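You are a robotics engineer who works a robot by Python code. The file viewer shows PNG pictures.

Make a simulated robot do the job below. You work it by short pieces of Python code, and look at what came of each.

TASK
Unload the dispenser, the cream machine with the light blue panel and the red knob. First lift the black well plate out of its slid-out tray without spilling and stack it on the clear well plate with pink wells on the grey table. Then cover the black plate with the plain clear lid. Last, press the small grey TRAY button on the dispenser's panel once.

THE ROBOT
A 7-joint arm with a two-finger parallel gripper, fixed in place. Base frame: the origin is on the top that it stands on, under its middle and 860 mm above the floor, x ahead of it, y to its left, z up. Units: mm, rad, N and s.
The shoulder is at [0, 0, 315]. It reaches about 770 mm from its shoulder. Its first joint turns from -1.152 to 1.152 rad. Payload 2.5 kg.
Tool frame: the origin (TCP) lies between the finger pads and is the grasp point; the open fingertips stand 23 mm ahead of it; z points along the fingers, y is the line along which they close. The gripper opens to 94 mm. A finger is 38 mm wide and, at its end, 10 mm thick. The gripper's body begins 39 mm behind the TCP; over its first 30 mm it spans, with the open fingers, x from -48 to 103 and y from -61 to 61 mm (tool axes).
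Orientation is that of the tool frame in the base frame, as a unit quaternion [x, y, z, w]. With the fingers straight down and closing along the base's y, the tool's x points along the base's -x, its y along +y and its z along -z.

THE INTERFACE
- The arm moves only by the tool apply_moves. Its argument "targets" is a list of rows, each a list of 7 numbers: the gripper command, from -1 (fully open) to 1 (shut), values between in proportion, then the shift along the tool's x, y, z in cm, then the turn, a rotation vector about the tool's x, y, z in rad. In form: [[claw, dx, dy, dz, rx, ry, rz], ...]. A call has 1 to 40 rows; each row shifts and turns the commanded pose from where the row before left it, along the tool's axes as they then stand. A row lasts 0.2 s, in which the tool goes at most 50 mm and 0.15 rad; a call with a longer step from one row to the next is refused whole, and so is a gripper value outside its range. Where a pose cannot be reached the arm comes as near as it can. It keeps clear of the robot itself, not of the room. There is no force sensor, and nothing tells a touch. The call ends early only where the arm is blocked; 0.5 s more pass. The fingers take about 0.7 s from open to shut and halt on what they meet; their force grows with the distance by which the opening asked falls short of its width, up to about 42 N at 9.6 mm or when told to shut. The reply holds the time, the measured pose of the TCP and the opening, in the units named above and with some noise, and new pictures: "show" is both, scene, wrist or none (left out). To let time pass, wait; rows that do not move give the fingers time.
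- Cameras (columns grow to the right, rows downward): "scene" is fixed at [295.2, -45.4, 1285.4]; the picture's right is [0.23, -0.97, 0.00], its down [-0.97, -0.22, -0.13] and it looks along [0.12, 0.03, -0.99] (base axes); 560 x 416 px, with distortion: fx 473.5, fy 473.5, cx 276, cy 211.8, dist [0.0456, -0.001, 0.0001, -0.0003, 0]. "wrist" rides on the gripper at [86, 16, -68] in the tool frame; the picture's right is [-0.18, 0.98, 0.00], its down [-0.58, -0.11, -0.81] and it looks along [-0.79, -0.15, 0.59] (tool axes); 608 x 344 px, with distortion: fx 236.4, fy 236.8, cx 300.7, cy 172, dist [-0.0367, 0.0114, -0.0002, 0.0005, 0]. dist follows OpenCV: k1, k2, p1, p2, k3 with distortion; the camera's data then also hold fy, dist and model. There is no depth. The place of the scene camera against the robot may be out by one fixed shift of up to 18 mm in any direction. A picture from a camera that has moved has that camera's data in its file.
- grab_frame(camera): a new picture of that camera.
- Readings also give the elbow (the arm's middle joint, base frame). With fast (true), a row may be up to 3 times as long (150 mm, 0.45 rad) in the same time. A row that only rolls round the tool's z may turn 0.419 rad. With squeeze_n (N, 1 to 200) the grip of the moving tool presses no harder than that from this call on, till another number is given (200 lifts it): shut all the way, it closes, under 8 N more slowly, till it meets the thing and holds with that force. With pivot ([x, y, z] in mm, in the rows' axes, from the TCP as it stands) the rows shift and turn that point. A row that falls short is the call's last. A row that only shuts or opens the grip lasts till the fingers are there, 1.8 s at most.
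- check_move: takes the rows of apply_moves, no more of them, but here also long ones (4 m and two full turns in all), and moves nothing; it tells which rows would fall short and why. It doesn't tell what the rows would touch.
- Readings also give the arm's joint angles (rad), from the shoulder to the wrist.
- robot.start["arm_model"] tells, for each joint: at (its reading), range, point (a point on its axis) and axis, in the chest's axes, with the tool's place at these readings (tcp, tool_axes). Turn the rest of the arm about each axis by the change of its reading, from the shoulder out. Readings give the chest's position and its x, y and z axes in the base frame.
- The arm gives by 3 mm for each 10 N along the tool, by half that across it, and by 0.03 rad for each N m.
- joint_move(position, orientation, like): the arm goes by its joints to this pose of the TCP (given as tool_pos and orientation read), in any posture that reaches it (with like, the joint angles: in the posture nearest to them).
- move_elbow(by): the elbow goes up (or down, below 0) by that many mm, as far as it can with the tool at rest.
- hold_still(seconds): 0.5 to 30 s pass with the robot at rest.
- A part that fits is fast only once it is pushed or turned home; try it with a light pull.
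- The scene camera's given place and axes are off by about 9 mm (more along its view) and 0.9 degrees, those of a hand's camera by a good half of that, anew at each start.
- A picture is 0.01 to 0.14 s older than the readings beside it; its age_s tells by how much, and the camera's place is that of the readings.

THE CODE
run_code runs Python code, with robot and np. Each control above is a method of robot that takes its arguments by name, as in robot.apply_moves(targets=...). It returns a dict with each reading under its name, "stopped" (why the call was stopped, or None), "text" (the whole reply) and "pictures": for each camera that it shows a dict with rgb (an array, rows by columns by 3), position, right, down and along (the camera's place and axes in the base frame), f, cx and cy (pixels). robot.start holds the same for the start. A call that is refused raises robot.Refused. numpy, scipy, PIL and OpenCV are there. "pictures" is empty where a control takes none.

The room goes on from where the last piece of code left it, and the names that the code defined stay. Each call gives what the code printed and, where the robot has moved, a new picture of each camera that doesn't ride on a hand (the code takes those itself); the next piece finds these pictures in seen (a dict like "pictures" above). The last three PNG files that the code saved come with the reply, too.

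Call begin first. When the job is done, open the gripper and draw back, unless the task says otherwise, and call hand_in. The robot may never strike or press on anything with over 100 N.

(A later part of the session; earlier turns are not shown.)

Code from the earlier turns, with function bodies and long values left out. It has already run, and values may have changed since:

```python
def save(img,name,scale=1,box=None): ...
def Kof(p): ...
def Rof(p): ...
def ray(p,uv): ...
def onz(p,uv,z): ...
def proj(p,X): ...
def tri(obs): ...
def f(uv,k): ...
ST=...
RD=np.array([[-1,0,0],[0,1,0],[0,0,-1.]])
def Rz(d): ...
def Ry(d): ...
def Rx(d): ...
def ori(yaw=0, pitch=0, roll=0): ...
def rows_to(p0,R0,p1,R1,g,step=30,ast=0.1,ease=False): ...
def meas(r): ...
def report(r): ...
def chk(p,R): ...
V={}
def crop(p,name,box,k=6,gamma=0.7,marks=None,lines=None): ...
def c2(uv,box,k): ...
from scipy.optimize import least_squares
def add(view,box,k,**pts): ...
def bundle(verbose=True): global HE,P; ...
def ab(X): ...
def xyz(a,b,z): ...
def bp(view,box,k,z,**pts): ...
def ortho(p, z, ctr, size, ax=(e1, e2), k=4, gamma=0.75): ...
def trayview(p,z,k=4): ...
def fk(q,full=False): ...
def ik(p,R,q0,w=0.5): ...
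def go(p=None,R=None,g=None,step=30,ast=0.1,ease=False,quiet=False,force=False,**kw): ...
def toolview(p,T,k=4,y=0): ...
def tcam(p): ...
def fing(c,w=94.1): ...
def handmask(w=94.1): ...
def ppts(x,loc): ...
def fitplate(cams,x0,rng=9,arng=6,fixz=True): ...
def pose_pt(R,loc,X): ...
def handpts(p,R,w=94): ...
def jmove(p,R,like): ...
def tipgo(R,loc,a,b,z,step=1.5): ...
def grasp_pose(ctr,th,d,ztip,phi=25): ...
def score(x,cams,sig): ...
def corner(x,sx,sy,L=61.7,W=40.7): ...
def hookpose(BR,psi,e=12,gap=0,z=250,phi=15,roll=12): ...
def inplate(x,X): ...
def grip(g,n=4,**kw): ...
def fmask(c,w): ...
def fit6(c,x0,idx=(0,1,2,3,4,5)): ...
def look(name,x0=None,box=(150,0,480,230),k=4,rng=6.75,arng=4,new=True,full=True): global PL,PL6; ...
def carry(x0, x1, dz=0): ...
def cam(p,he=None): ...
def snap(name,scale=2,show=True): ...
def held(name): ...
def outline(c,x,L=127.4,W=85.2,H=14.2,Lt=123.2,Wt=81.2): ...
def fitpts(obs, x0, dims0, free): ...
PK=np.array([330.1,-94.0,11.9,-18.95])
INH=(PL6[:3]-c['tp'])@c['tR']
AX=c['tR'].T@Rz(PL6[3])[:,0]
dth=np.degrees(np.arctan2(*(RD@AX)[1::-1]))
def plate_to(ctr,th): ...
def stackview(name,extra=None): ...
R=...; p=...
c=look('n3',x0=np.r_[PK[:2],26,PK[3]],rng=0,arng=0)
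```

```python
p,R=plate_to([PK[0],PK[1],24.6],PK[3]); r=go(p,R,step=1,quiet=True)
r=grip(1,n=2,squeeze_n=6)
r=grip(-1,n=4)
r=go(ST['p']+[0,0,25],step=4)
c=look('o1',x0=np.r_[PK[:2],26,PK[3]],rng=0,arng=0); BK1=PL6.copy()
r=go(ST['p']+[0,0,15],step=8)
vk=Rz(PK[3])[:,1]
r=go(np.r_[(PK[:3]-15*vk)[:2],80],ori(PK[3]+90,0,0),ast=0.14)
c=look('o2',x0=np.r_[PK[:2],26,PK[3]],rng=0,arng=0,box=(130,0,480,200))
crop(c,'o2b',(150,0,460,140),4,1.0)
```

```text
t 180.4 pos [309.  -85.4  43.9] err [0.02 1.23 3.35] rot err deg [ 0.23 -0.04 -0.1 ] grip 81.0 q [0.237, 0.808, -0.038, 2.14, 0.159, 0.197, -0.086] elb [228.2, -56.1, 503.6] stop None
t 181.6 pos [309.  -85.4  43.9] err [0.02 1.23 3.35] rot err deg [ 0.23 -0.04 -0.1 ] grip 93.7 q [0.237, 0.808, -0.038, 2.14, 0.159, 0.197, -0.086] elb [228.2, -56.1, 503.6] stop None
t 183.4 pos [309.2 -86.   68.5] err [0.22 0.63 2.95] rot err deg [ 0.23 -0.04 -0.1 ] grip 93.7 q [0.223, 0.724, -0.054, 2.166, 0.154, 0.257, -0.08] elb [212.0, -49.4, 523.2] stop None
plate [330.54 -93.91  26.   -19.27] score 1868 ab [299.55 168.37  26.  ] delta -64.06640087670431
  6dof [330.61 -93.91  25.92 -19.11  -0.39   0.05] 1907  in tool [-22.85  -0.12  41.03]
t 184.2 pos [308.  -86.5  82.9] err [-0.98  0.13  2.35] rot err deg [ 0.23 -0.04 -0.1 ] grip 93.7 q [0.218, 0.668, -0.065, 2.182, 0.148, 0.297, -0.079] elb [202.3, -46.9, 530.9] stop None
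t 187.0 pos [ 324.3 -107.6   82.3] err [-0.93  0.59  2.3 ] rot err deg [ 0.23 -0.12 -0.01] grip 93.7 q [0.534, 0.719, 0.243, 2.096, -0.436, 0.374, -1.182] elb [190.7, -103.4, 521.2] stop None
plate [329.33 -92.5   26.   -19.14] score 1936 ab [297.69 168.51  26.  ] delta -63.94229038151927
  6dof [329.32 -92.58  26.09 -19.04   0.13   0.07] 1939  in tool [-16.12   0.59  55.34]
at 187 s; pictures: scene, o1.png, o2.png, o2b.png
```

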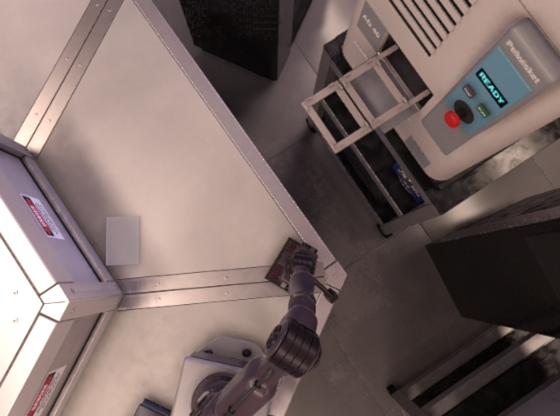

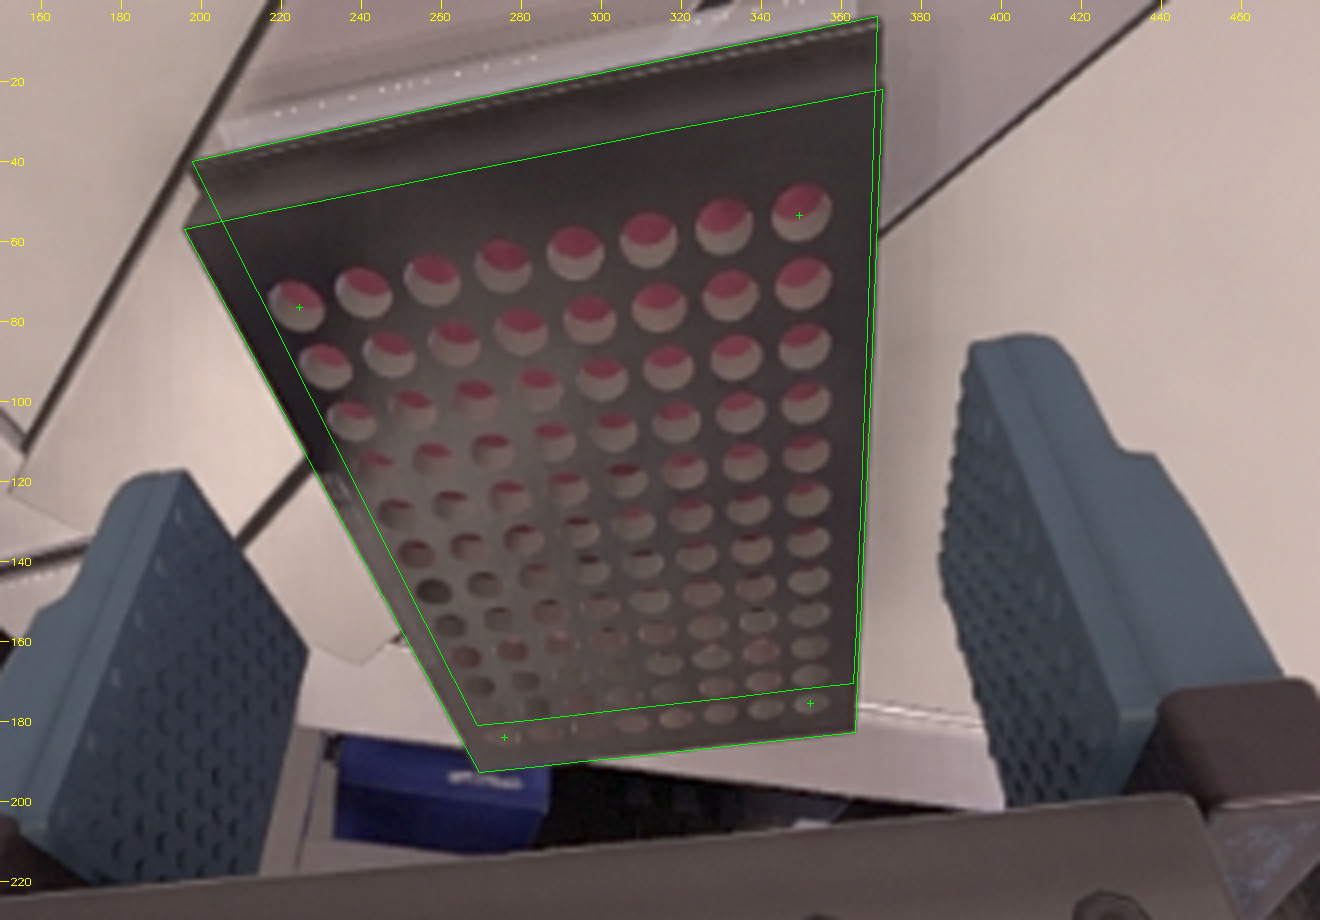

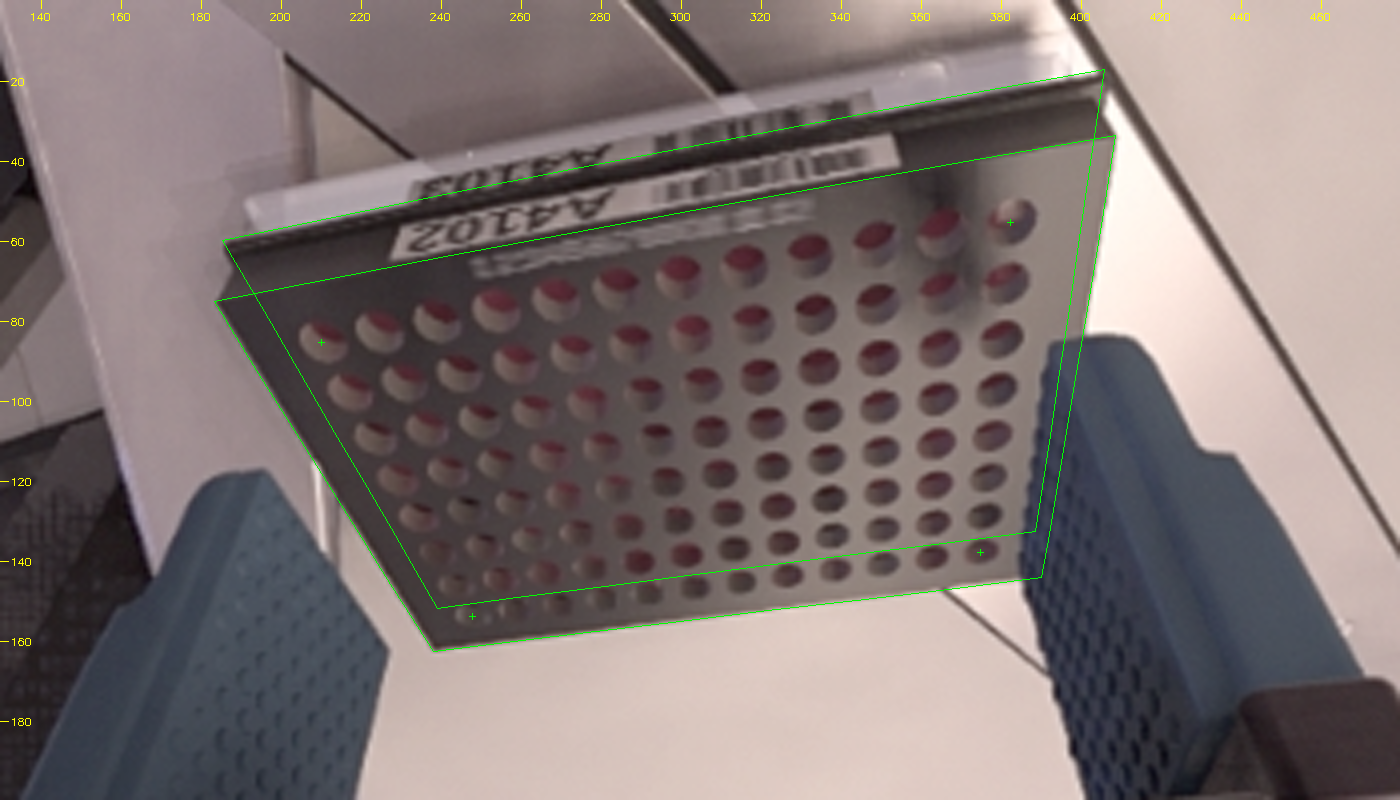

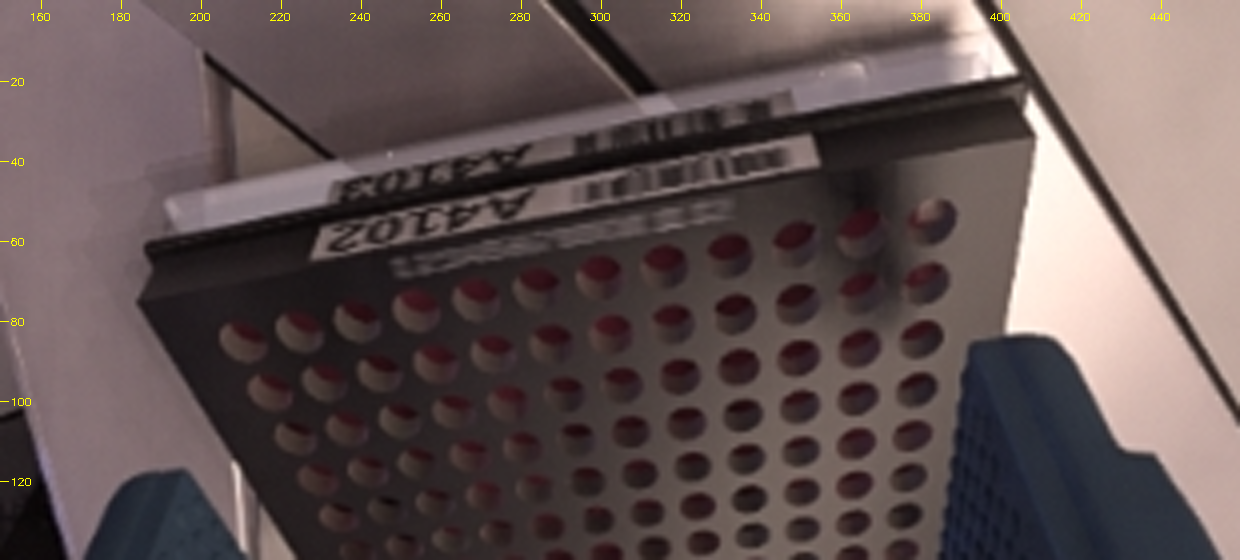

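```python
nw=np.array([np.sin(np.radians(46.3)),-np.cos(np.radians(46.3)),0]); W0p=np.array([225.75,391.9,0])
o,d=ray(cam(V['l1']),f((1185,588),2)); print('post top',o+d*((W0p-o)@nw)/(d@nw))
LD=np.array([301,358.8,8,14.1]); ul=Rz(14.1)[:,0]; RL=ori(194.1,0,0)
r=go(ST['p']+[0,0,70])
r=go([400,170,170],ori(140,0,0),ast=0.14)
r=go(np.r_[(LD[:3]+75*ul)[:2],110],RL,ast=0.14); snap('q1',show=False)
r=go(np.r_[(LD[:3]+35*ul)[:2],55],RL,step=12); snap('q2',show=False)
crop(V['q1'],'c1',(200,20,400,200),6,1.4)
crop(V['q2'],'c2',(180,0,400,205),6,1.4)
```

```text
post top [191.08 355.62 331.52]
t 188.0 pos [ 324.9 -107.1  152.7] err [-0.33  1.09  2.7 ] rot err deg [ 0.16 -0.03 -0.17] grip 93.7 q [0.641, 0.517, 0.37, 2.117, -0.335, 0.562, -1.267] elb [142.3, -90.2, 562.8] stop None
t 190.6 pos [399.7 172.5 173.8] err [-0.3  2.5  3.8] rot err deg [0.19 0.18 0.27] grip 93.7 q [0.08, 0.763, 0.667, 1.707, -0.581, 0.881, -1.613] elb [223.2, -0.7, 516.2] stop None
t 192.6 pos [372.1 381.2 115.1] err [-1.64  4.13  5.1 ] rot err deg [ 0.21  0.14 -0.21] grip 93.7 q [-0.408, 1.19, 0.759, 1.154, -0.805, 1.084, -2.187] elb [252.8, 131.2, 407.5] stop None
t 194.2 pos [334.6 368.1  58.3] err [-0.35  0.77  3.3 ] rot err deg [ 0.21  0.14 -0.21] grip 93.7 q [-0.419, 1.211, 0.693, 1.34, -0.866, 0.899, -2.053] elb [255.7, 132.0, 400.3] stop None
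at 194 s; pictures: scene, c1.png, c2.png
```

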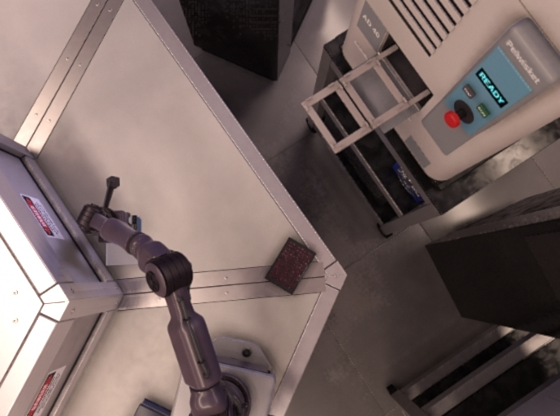

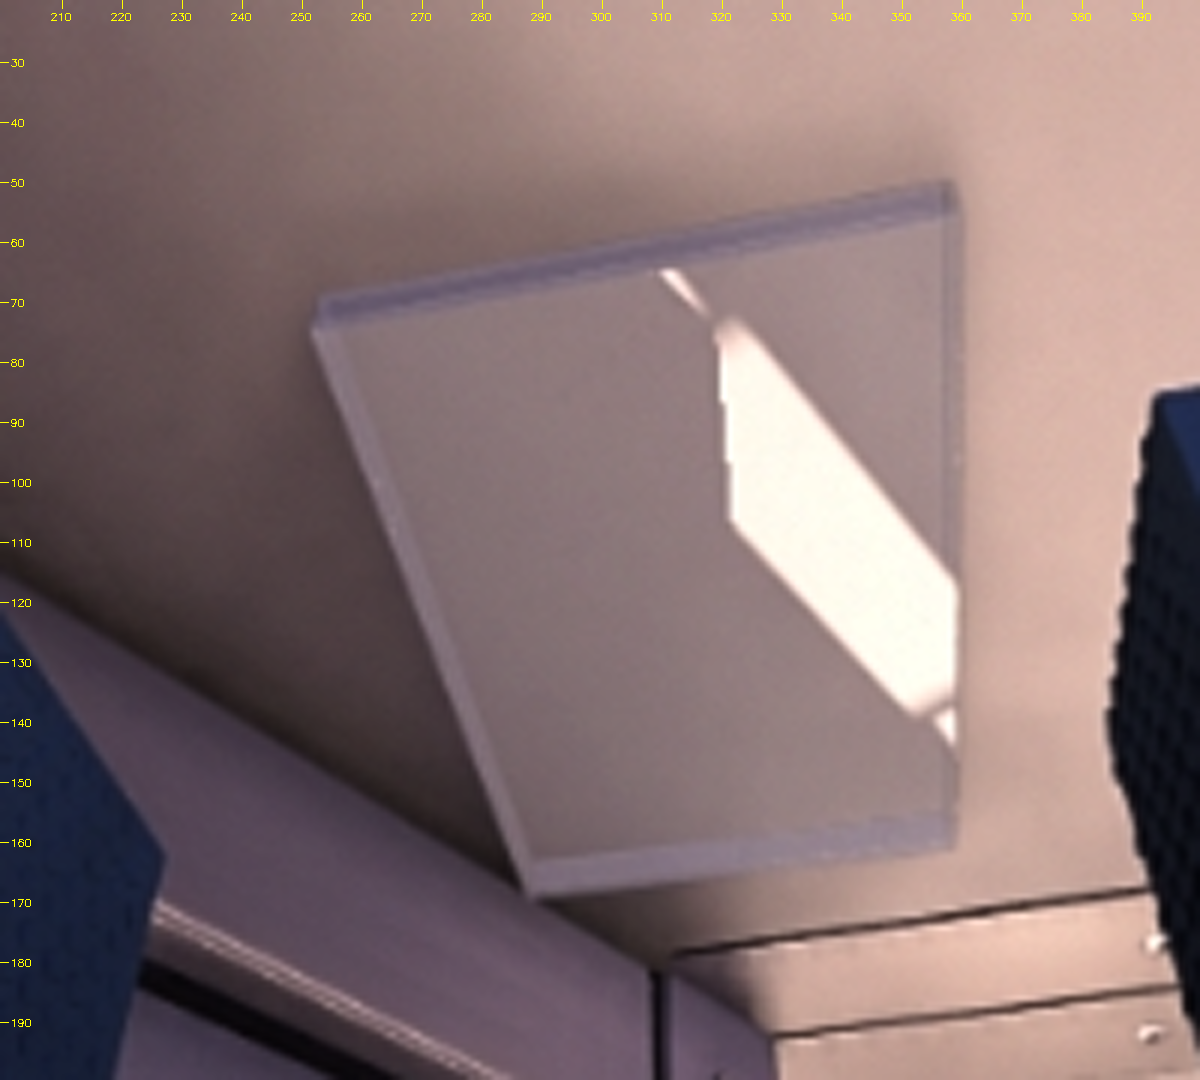

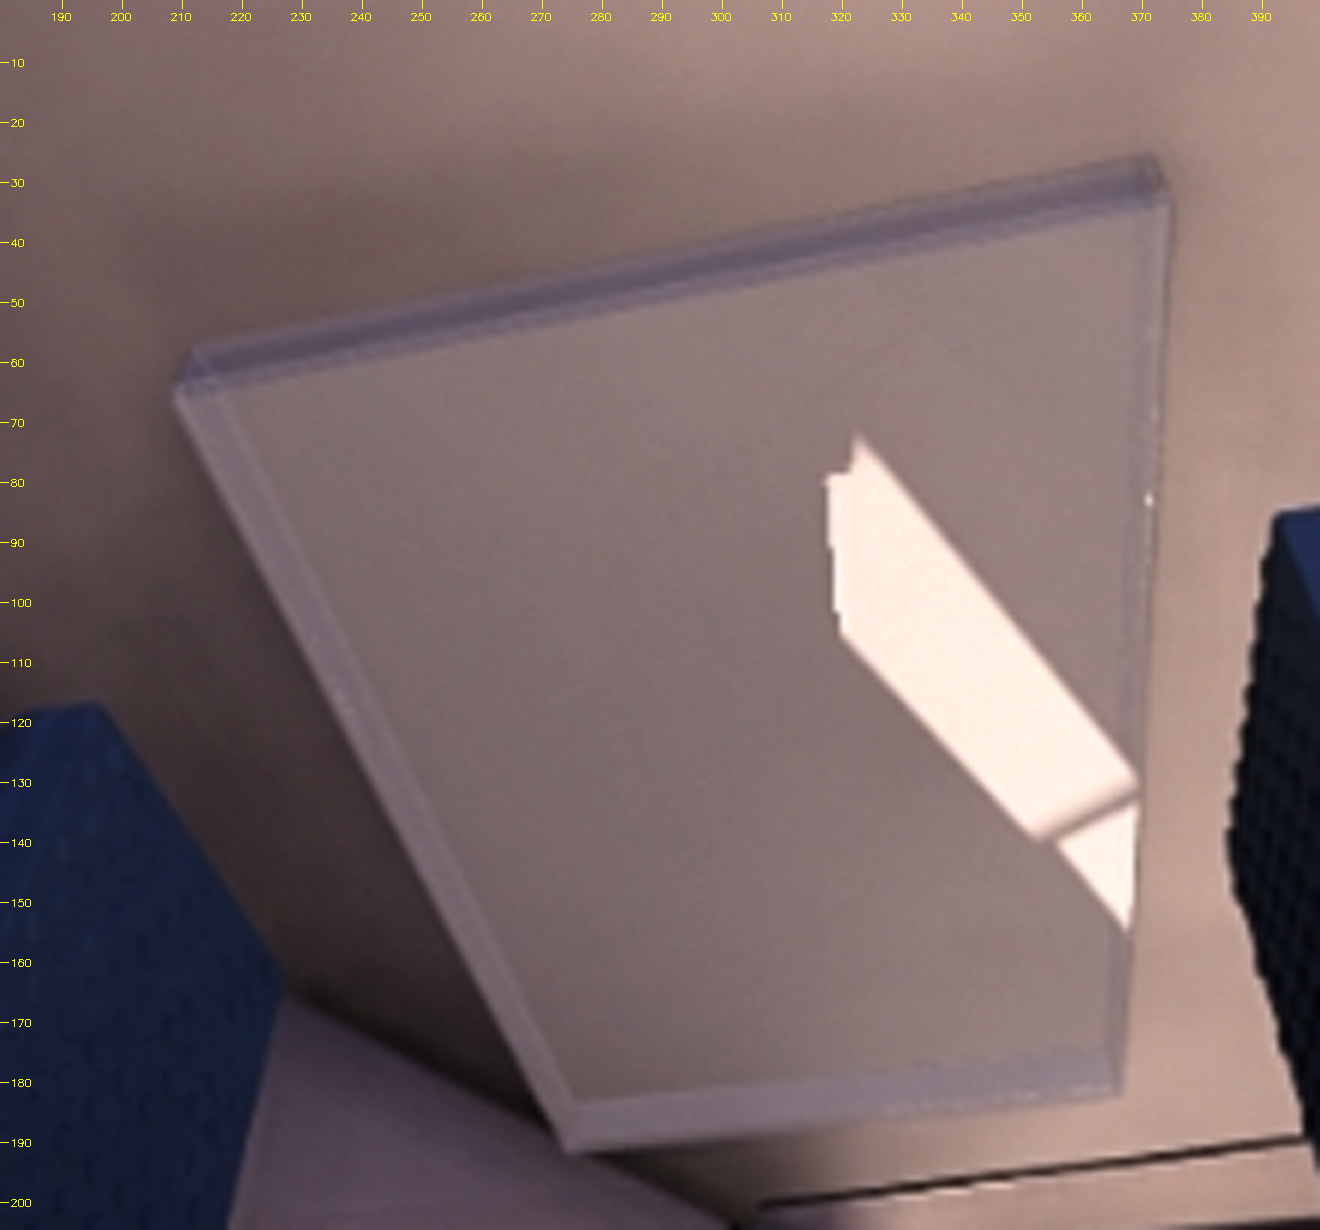

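```python
def lobs(view,box,k,pts):
    c=cam(V[view]); return [(c,kk,sx,sy,np.array(c2(uv,box,k))) for kk,sx,sy,uv in pts]
oq2=lobs('q2',(180,0),6,[('t',-1,-1,(171,398)),('t',-1,1,(1174,199)),('b',-1,-1,(192,344)),('b',-1,1,(1156,149)),('t',1,-1,(567,1157)),('t',1,1,(1124,1096))])
oq1=lobs('q1',(200,20),6,[('t',-1,-1,(309,333)),('t',-1,1,(965,211)),('b',-1,-1,(319,296)),('b',-1,1,(953,177)),('t',1,-1,(528,901)),('t',1,1,(956,849))])
def fitlid(obs,x0,dims0,free):
    def res(v):
        x=v[:4]; d=np.array(dims0,float); d[free]=v[4:]
        return np.ravel([proj(c,ppts(x,[[d[0]/2*sx,d[1]/2*sy,0 if k=='t' else -d[2]]]))[0]-uv for c,k,sx,sy,uv in obs])
    so=least_squares(res,np.r_[x0[:4],np.array(dims0,float)[free]]); return so.x,round(np.sqrt(np.mean(so.fun**2)),2)
x0=[301,358.8,7,194.1]
print(fitlid(oq1+oq2,x0,[127.8,85.6,9],[0,1,2]))
for W in (85.5,86.5):
    for o in (oq1,oq2): print(W,fitlid(o,x0,[127.8,W,9],[0,2]))
print(cam(V['q2'])['tp'],ST['p'])
```

```text
(array([299.11, 357.61,   5.37, 194.24, 130.42,  87.49,   9.27]), np.float64(0.74))
85.5 (array([302.1 , 358.88,   9.46, 194.24, 127.23,   9.04]), np.float64(0.2))
85.5 (array([302.14, 357.57,   8.  , 194.24, 127.46,   9.14]), np.float64(0.25))
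86.5 (array([300.26, 358.6 ,   7.43, 194.24, 128.72,   9.14]), np.float64(0.2))
86.5 (array([300.75, 357.42,   6.62, 194.24, 128.95,   9.24]), np.float64(0.25))
[334.06 367.63  56.69] [334.95 367.33  55.  ]
at 194 s; pictures: none, as the robot has not moved
```

```python
LD=np.array([301.4,357.5,7.3,194.24]); RL=ori(194.24,0,0)
def lidline(c,x,L=128.2,W=86,H=9.2): return outline(c,x,L=L,W=W,H=H,Lt=L,Wt=W)
r=go([323.6,362.6,36],RL,step=5)
c=cam(snap('q3',show=False)); print(inplate(LD,c['tp']))
crop(c,'c1',(160,0,420,225),5,1.2,lines=lidline(c,LD)); crop(c,'c2',(160,0,420,225),5,1.2)
```

```text
t 195.7 pos [323.1 363.6  37.6] err [-0.5  1.   1.6] rot err deg [ 0.21  0.14 -0.46] grip 93.7 q [-0.429, 1.227, 0.667, 1.381, -0.888, 0.843, -2.011] elb [257.2, 136.5, 394.6] stop None
[-22.17   0.2   30.03]
at 196 s; pictures: scene, c1.png, c2.png
```

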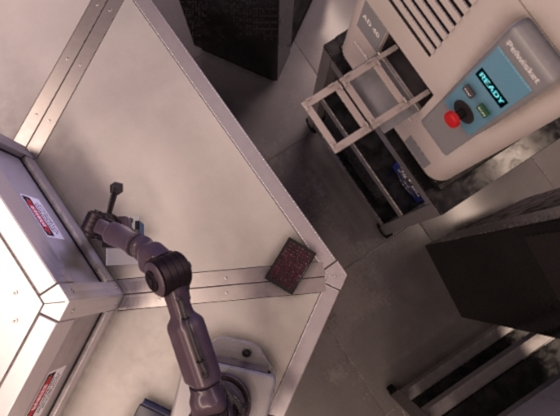

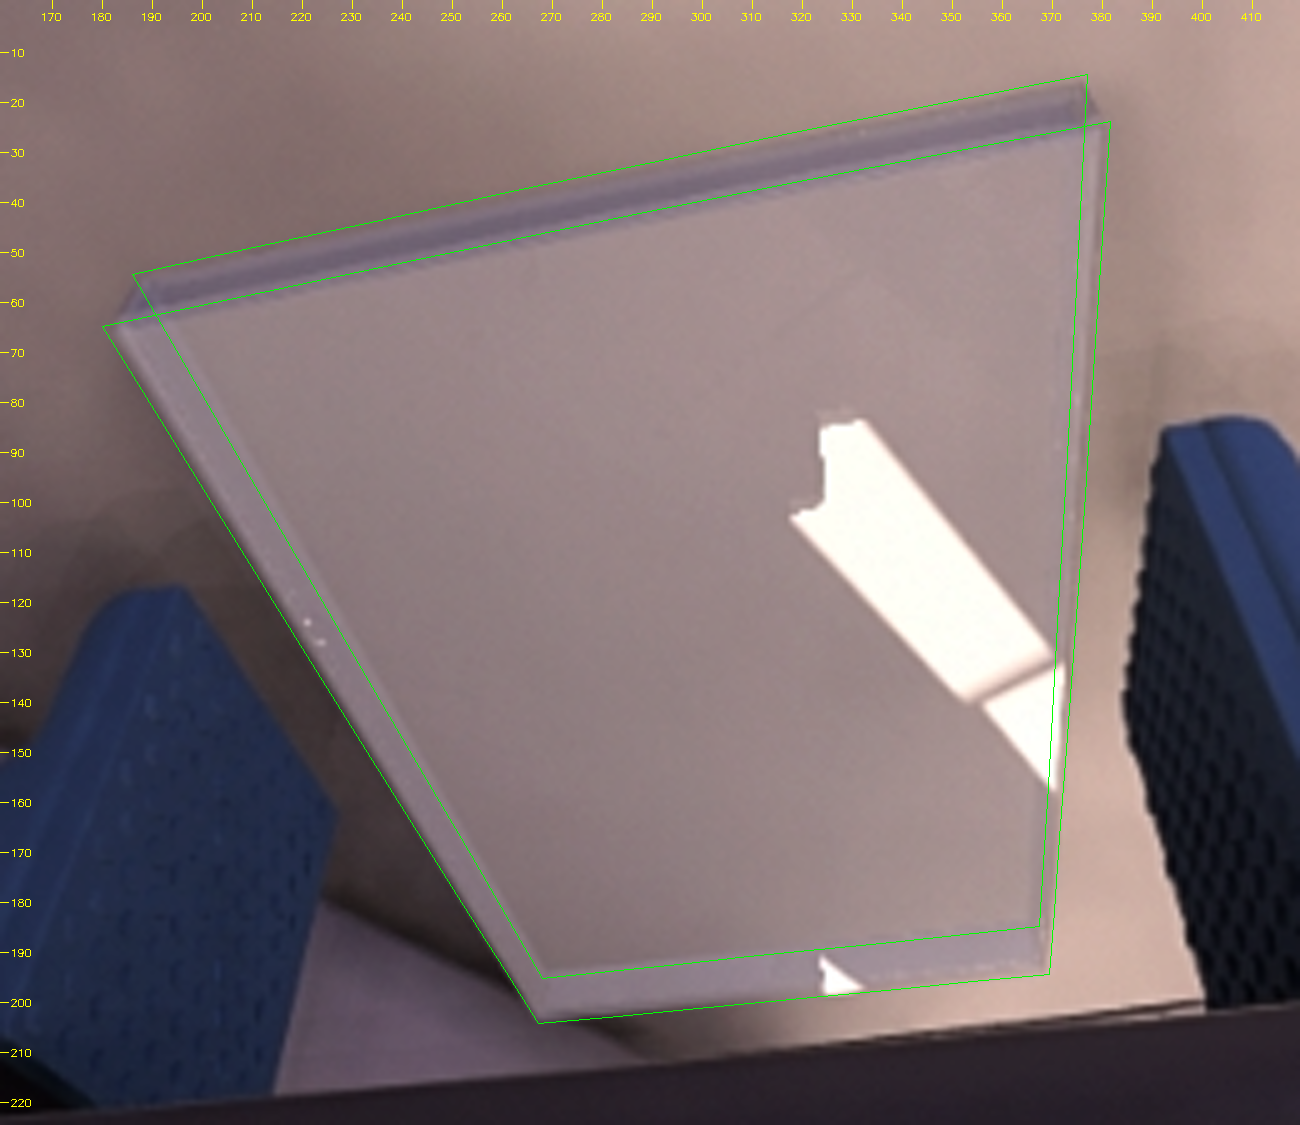

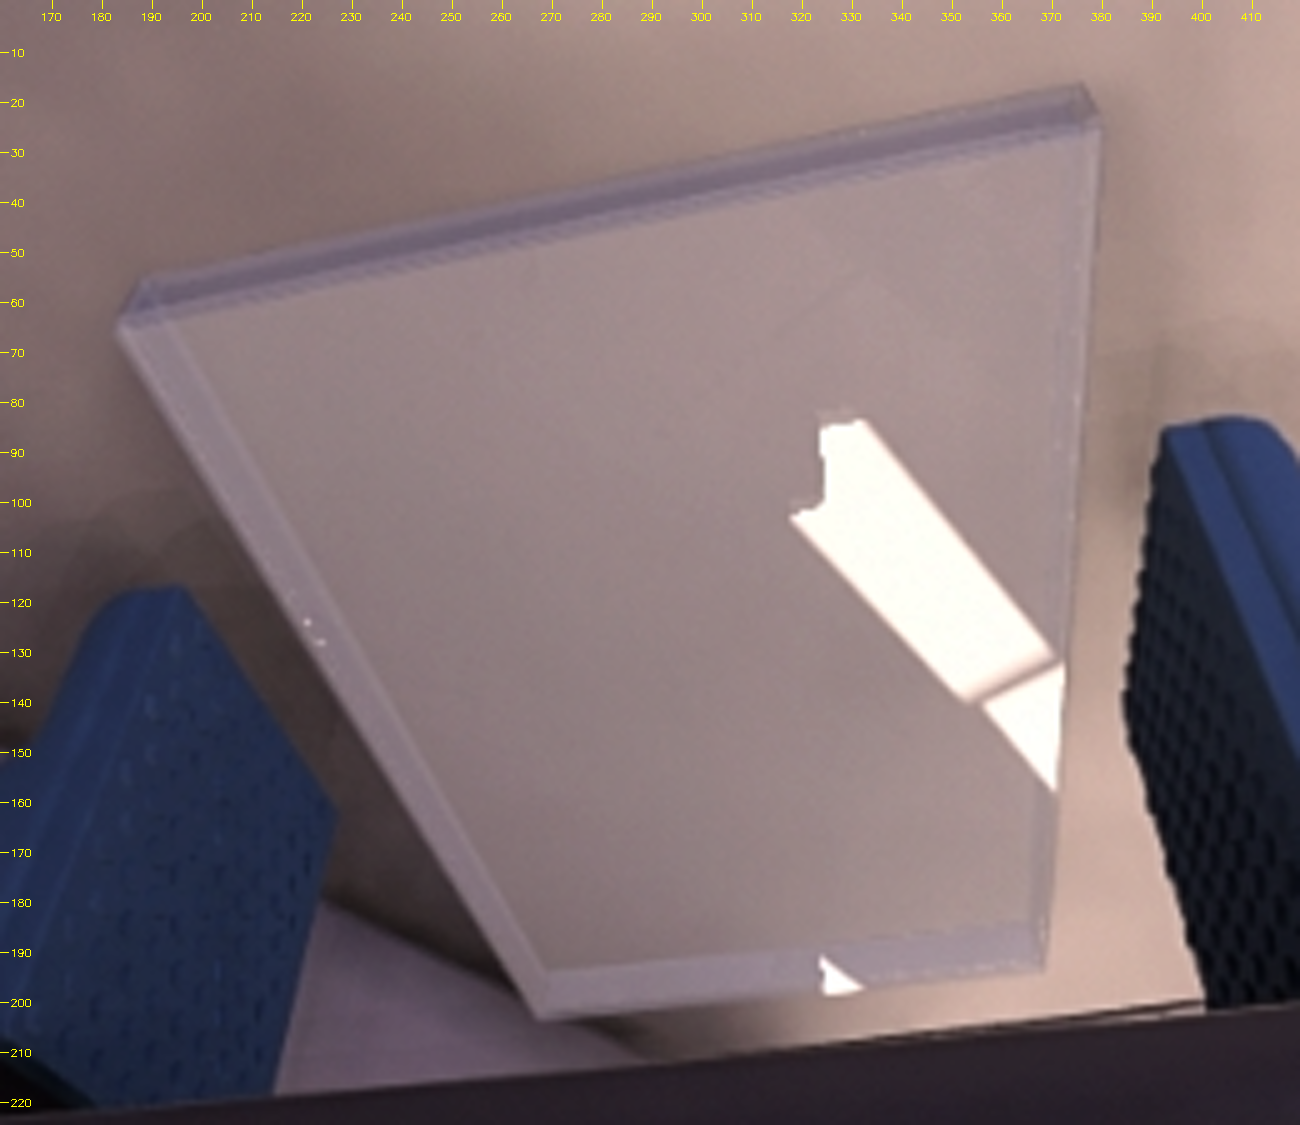

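```python
oq3=lobs('q3',(160,0),5,[('t',-1,-1,(113,330)),('t',-1,1,(1104,121)),('b',-1,-1,(140,277)),('b',-1,1,(1084,81)),('t',1,-1,(539,1021)),('t',1,1,(1046,970))])
print(fitlid(oq2+oq3,x0,[127.8,85.6,9],[0,1,2])); print(fitlid(oq3,x0,[127.8,85.6,9],[0,2]))
for z in (26,23.5,22,21):
    r=go([323.6,362.6,z],RL,step=1.5,quiet=True); print(z,r['tool_pos'],fk(r['joint angles'])[0])
c=cam(snap('q4',show=False)); crop(c,'c1',(150,0,430,225),5,1.2)
```

```text
(array([293.31, 356.72,  -0.65, 194.27, 136.89,  91.66,   9.48]), np.float64(0.35))
(array([300.9 , 357.3 ,   6.33, 194.29, 128.02,   8.64]), np.float64(0.33))
26 [320.5, 364.5, 29.8] [323.19 363.85  29.67]
23.5 [321.6, 362.7, 28.2] [322.72 364.11  27.39]
22 [322.7, 362.5, 26.3] [322.54 363.87  24.63]
21 [322.5, 363.8, 24.7] [323.06 362.39  23.51]
at 199 s; pictures: scene, c1.png
```

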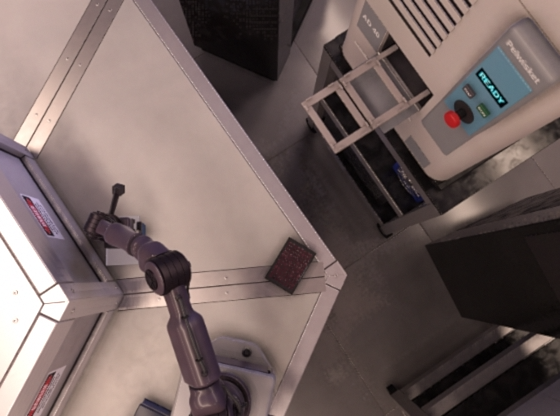

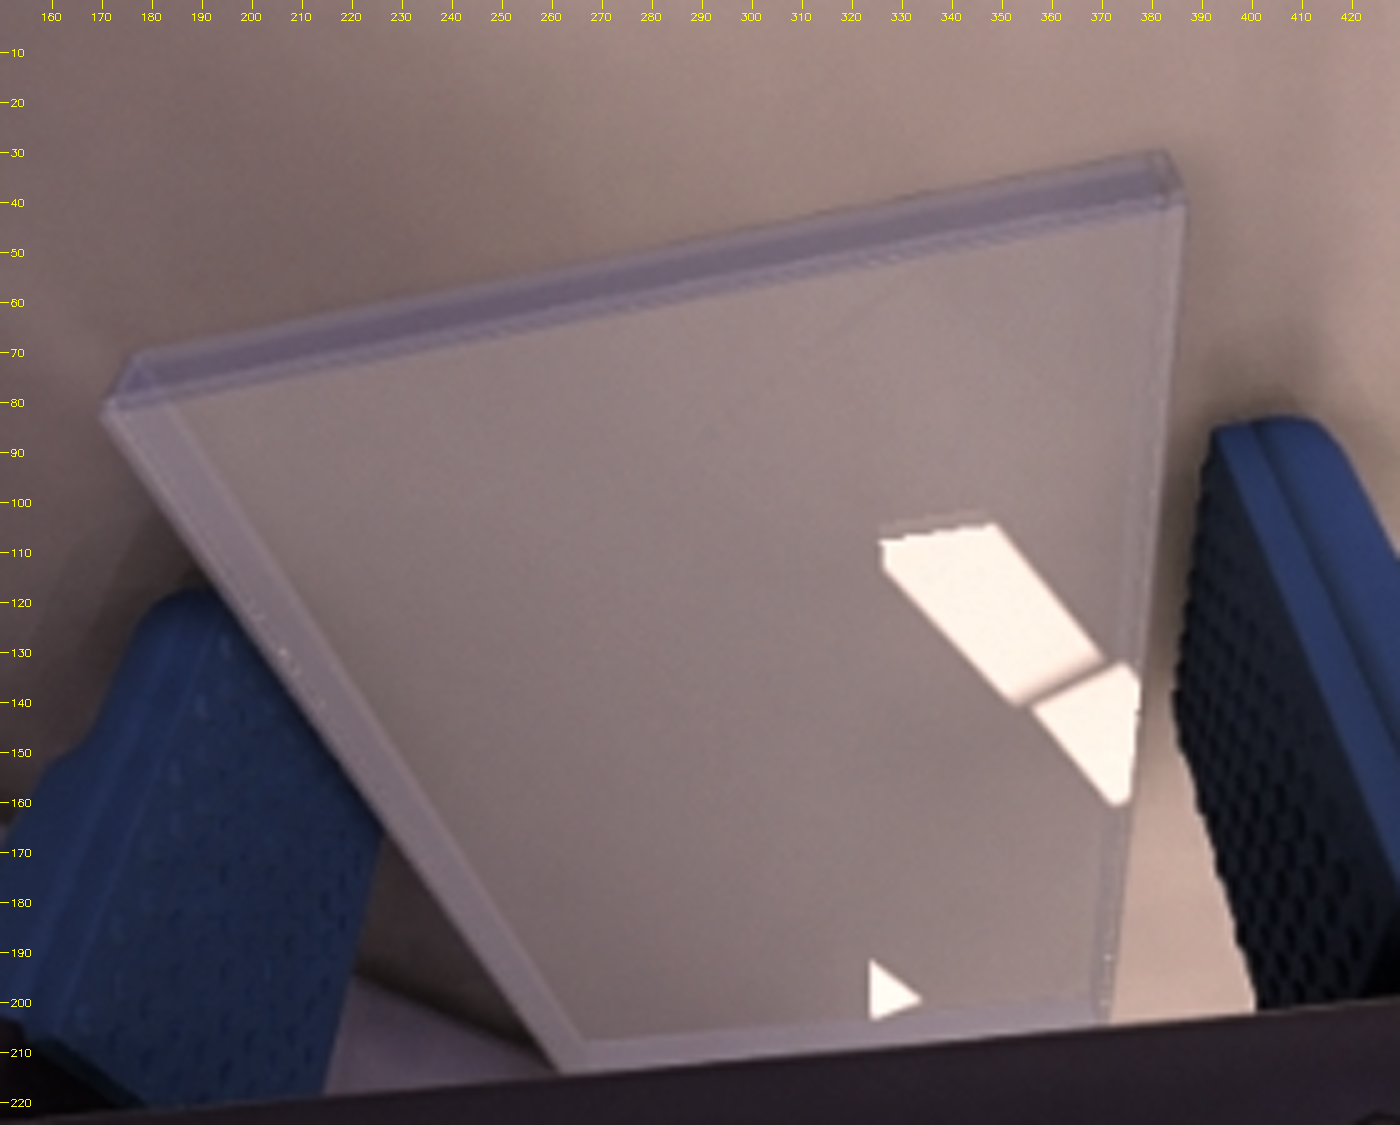

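```python
oq4=lobs('q4',(150,0),5,[('t',-1,-1,(99,412)),('t',-1,1,(1190,197)),('b',-1,-1,(134,354)),('b',-1,1,(1167,149))])
x,e=fitlid(oq4,x0,[127.8,85.6,9],[]); print(x,e,(x[:3]-c['tp'])@c['tR'])
r=go([323.6,362.6,20.2],RL,step=1.5,quiet=True); print(r['tool_pos'],fk(r['joint angles'])[0])
r=grip(1,squeeze_n=5)
r=grip(1,squeeze_n=12)
r=go(ST['p']+np.r_[nw[:2]*1.5,8],step=1.5)
c=cam(snap('q5',show=False)); crop(c,'c1',(150,0,430,225),5,1.2)
```

```text
[300.93 358.94   7.65 194.34] 0.45 [-21.93  -0.3   16.75]
[322.5, 363.7, 24.6] [322.6  363.09  23.88]
t 200.7 pos [322.5 363.7  24.8] err [-1.1  1.1  4.6] rot err deg [0.23 0.03 0.24] grip 88.2 q [-0.438, 1.258, 0.651, 1.367, -0.901, 0.822, -2.014] elb [257.6, 138.2, 386.6] stop None
t 201.6 pos [322.4 363.7  24.8] err [-1.2  1.1  4.6] rot err deg [0.23 0.03 0.24] grip 87.5 q [-0.438, 1.258, 0.651, 1.367, -0.901, 0.822, -2.014] elb [257.6, 138.2, 386.6] stop None
t 203.1 pos [323.5 361.8  32.6] err [-1.18  0.24  4.4 ] rot err deg [0.23 0.03 0.24] grip 87.5 q [-0.429, 1.239, 0.658, 1.375, -0.894, 0.833, -2.019] elb [259.5, 136.3, 389.0] stop None
at 203 s; pictures: scene, c1.png
```

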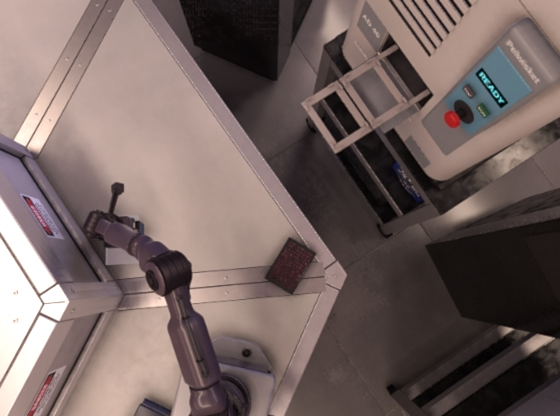

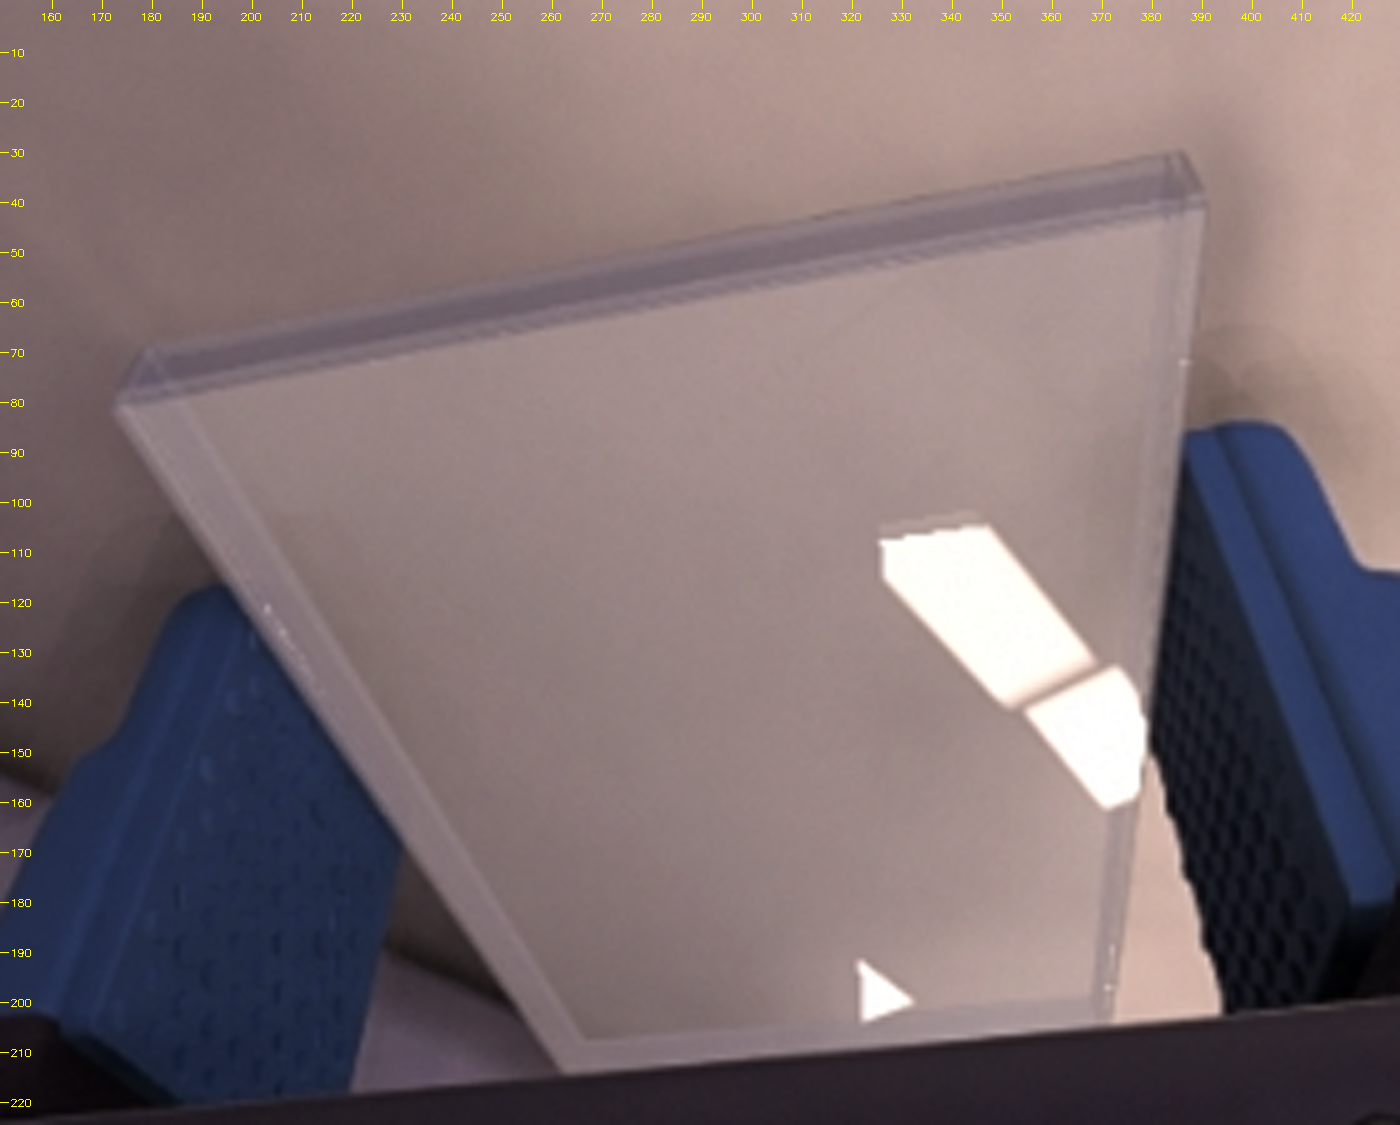

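```python
print(fitlid(oq3,x0,[131,88.3,9.3],[0,2]))
x,e=fitlid(oq4,x0,[132,88.3,9.3],[]); c=cam(V['q4']); print(x,e,(x[:3]-c['tp'])@c['tR'])
r=go(ST['p']+[0,0,-8],step=1.5)
r=grip(-1,n=4,squeeze_n=5)
for dz in (-1.5,-1.3):
    r=go(ST['p']+[0,0,dz],step=1.5,quiet=True); print(r['tool_pos'],fk(r['joint angles'])[0])
r=grip(1,squeeze_n=5)
r=grip(1,squeeze_n=14)
r=go(ST['p']+np.r_[nw[:2]*2,10],step=1.5)
c=cam(snap('q6',show=False)); crop(c,'c1',(150,0,430,225),5,1.2)
```

```text
(array([297.45, 357.06,   3.18, 194.29, 132.06,   8.91]), np.float64(0.33))
[297.42 358.7    4.95 194.34] 0.45 [-25.39  -0.89  19.45]
t 204.6 pos [325.  361.8  24.5] err [0.32 0.24 4.3 ] rot err deg [0.23 0.03 0.24] grip 87.5 q [-0.436, 1.26, 0.651, 1.36, -0.899, 0.826, -2.023] elb [255.3, 140.5, 386.9] stop None
t 205.7 pos [325.5 363.7  22.6] err [0.82 2.14 2.4 ] rot err deg [0.23 0.03 0.24] grip 94.0 q [-0.438, 1.264, 0.651, 1.358, -0.899, 0.824, -2.023] elb [255.8, 136.6, 387.8] stop None
[325.1, 363.5, 22.5] [324.96 362.45  22.66]
[325.7, 362.4, 23.3] [324.69 362.23  22.63]
t 207.9 pos [325.9 362.5  23.3] err [1.22 0.94 5.9 ] rot err deg [-0.01  0.11  0.24] grip 87.9 q [-0.438, 1.264, 0.649, 1.358, -0.901, 0.824, -2.021] elb [255.8, 136.6, 387.8] stop None
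t 208.8 pos [326.  362.6  23.3] err [1.32 1.04 5.9 ] rot err deg [-0.01  0.11  0.24] grip 88.1 q [-0.44, 1.264, 0.649, 1.358, -0.901, 0.826, -2.021] elb [255.8, 136.6, 387.8] stop None
t 210.6 pos [325.9 361.2  30.6] err [-0.23  1.02  3.2 ] rot err deg [0.1  0.13 0.24] grip 88.1 q [-0.417, 1.255, 0.679, 1.367, -0.922, 0.846, -2.014] elb [258.9, 133.5, 387.2] stop None
at 211 s; pictures: scene, c1.png
```

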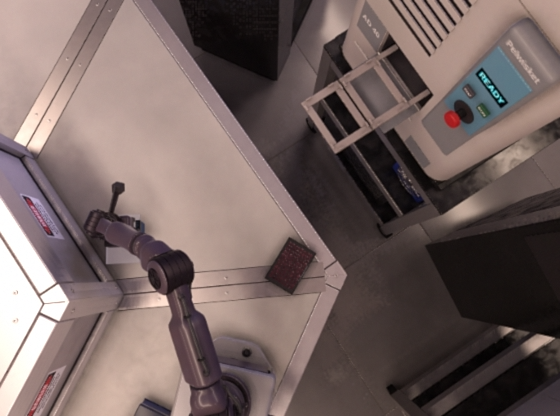

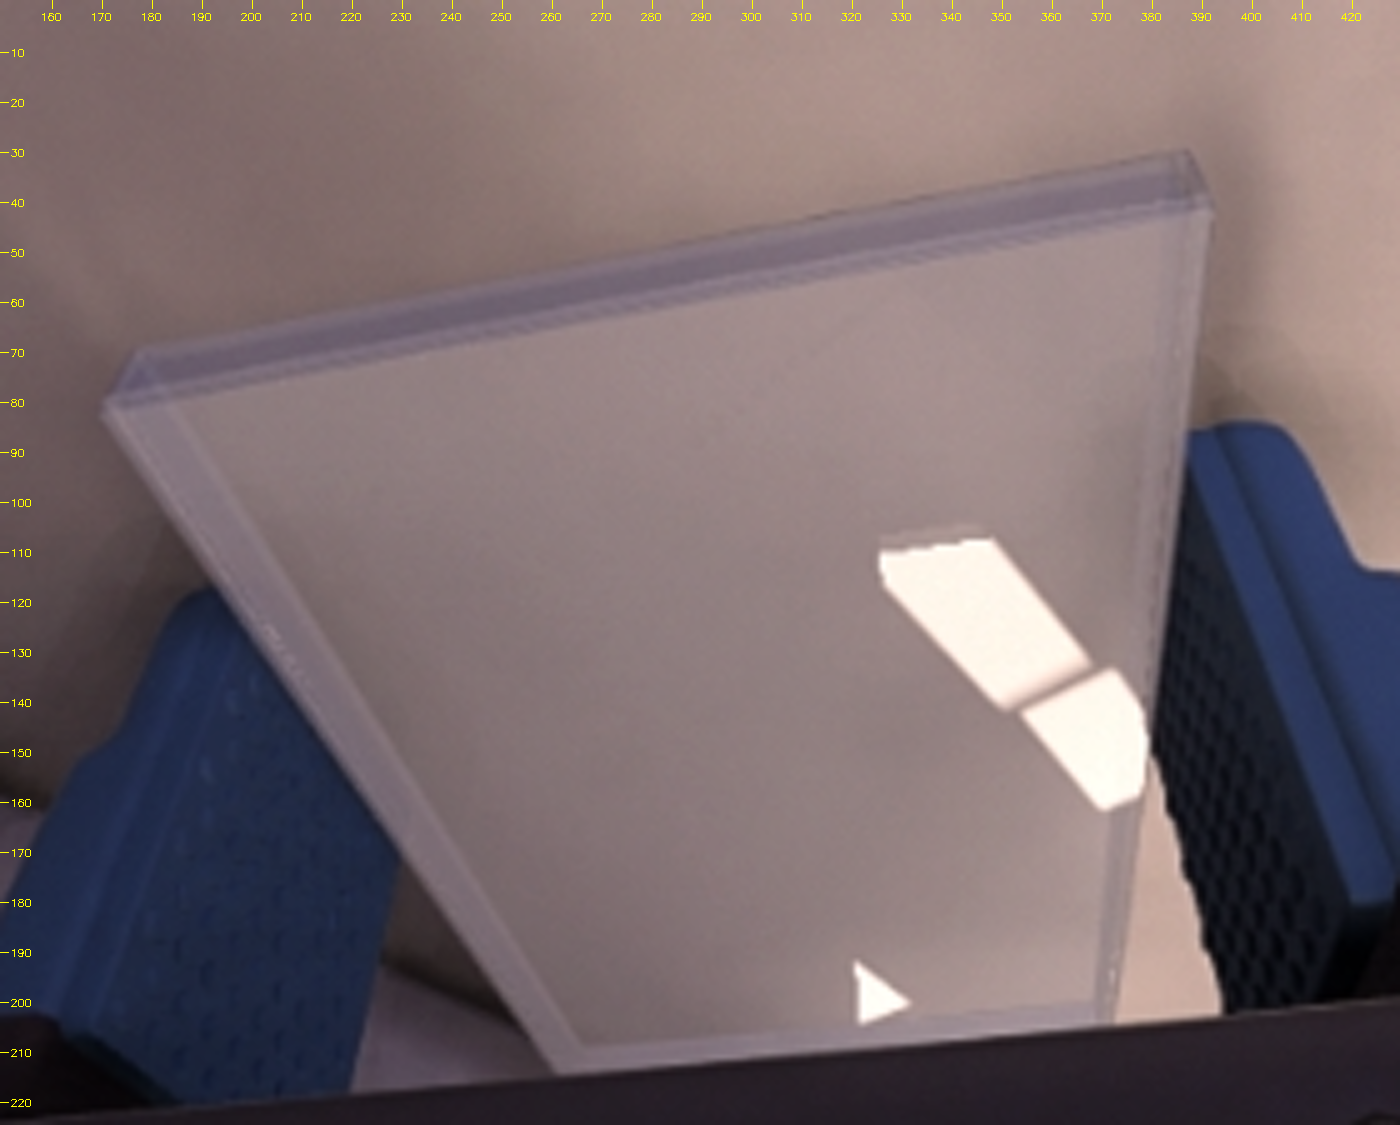

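```python
oq6=lobs('q6',(150,0),5,[('t',-1,-1,(99,412)),('t',-1,1,(1217,208)),('b',-1,-1,(138,349)),('b',-1,1,(1190,147))])
oq5=lobs('q5',(150,0),5,[('t',-1,-1,(112,407)),('t',-1,1,(1210,200)),('b',-1,-1,(147,349)),('b',-1,1,(1185,149))])
for W in (84.5,85.6,86.7,88.3):
    for nm,o in (('q5',oq5),('q6',oq6)):
        x,e=fitlid(o,x0,[W*128.02/85.6,W,9*W/85.6],[]); c=cam(V[nm]); print(W,nm,e,(x[:3]-c['tp'])@c['tR'],x[3])
r=go(ST['p']+np.r_[nw[:2]*25,25],step=5,ease=True)
r=go([420,230,110],ori(150,0,0),step=15,ast=0.08,ease=True)
r=go([390,60,110],ori(50,0,0),step=15,ast=0.1,ease=True)
c=cam(snap('q7',show=False)); crop(c,'c1',(150,0,430,225),5,1.2)
```

```text
84.5 q5 0.3 [-20.73   0.87  15.56] 194.51121638640592
84.5 q6 0.31 [-20.15   0.69  14.09] 194.28749765020186
85.6 q5 0.3 [-22.11   0.64  16.66] 194.5112163837397
85.6 q6 0.31 [-21.52   0.46  15.17] 194.2874976497763
86.7 q5 0.3 [-23.49   0.41  17.77] 194.51121638114049
86.7 q6 0.31 [-22.89   0.22  16.25] 194.2874976538141
88.3 q5 0.3 [-25.5    0.08  19.37] 194.51121638063745
88.3 q6 0.31 [-24.89  -0.11  17.83] 194.287497651292
t 213.6 pos [343.5 344.7  56.3] err [-0.7   1.79  3.9 ] rot err deg [0.1  0.13 0.24] grip 88.1 q [-0.349, 1.197, 0.703, 1.396, -0.895, 0.88, -2.073] elb [265.8, 115.0, 404.2] stop None
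t 217.2 pos [419.1 230.4 115.1] err [-0.9  0.4  5.1] rot err deg [ 0.11 -0.03 -0.27] grip 88.1 q [-0.098, 0.997, 0.62, 1.485, -0.679, 0.881, -1.676] elb [260.8, 40.1, 458.7] stop None
t 223.2 pos [389.8  61.9 113.8] err [-0.2  1.9  3.8] rot err deg [-0.01 -0.26  0.16] grip 88.1 q [0.019, 0.714, 0.216, 1.895, -0.269, 0.555, -0.503] elb [218.7, 1.8, 522.3] stop None
at 223 s; pictures: scene, c1.png
```

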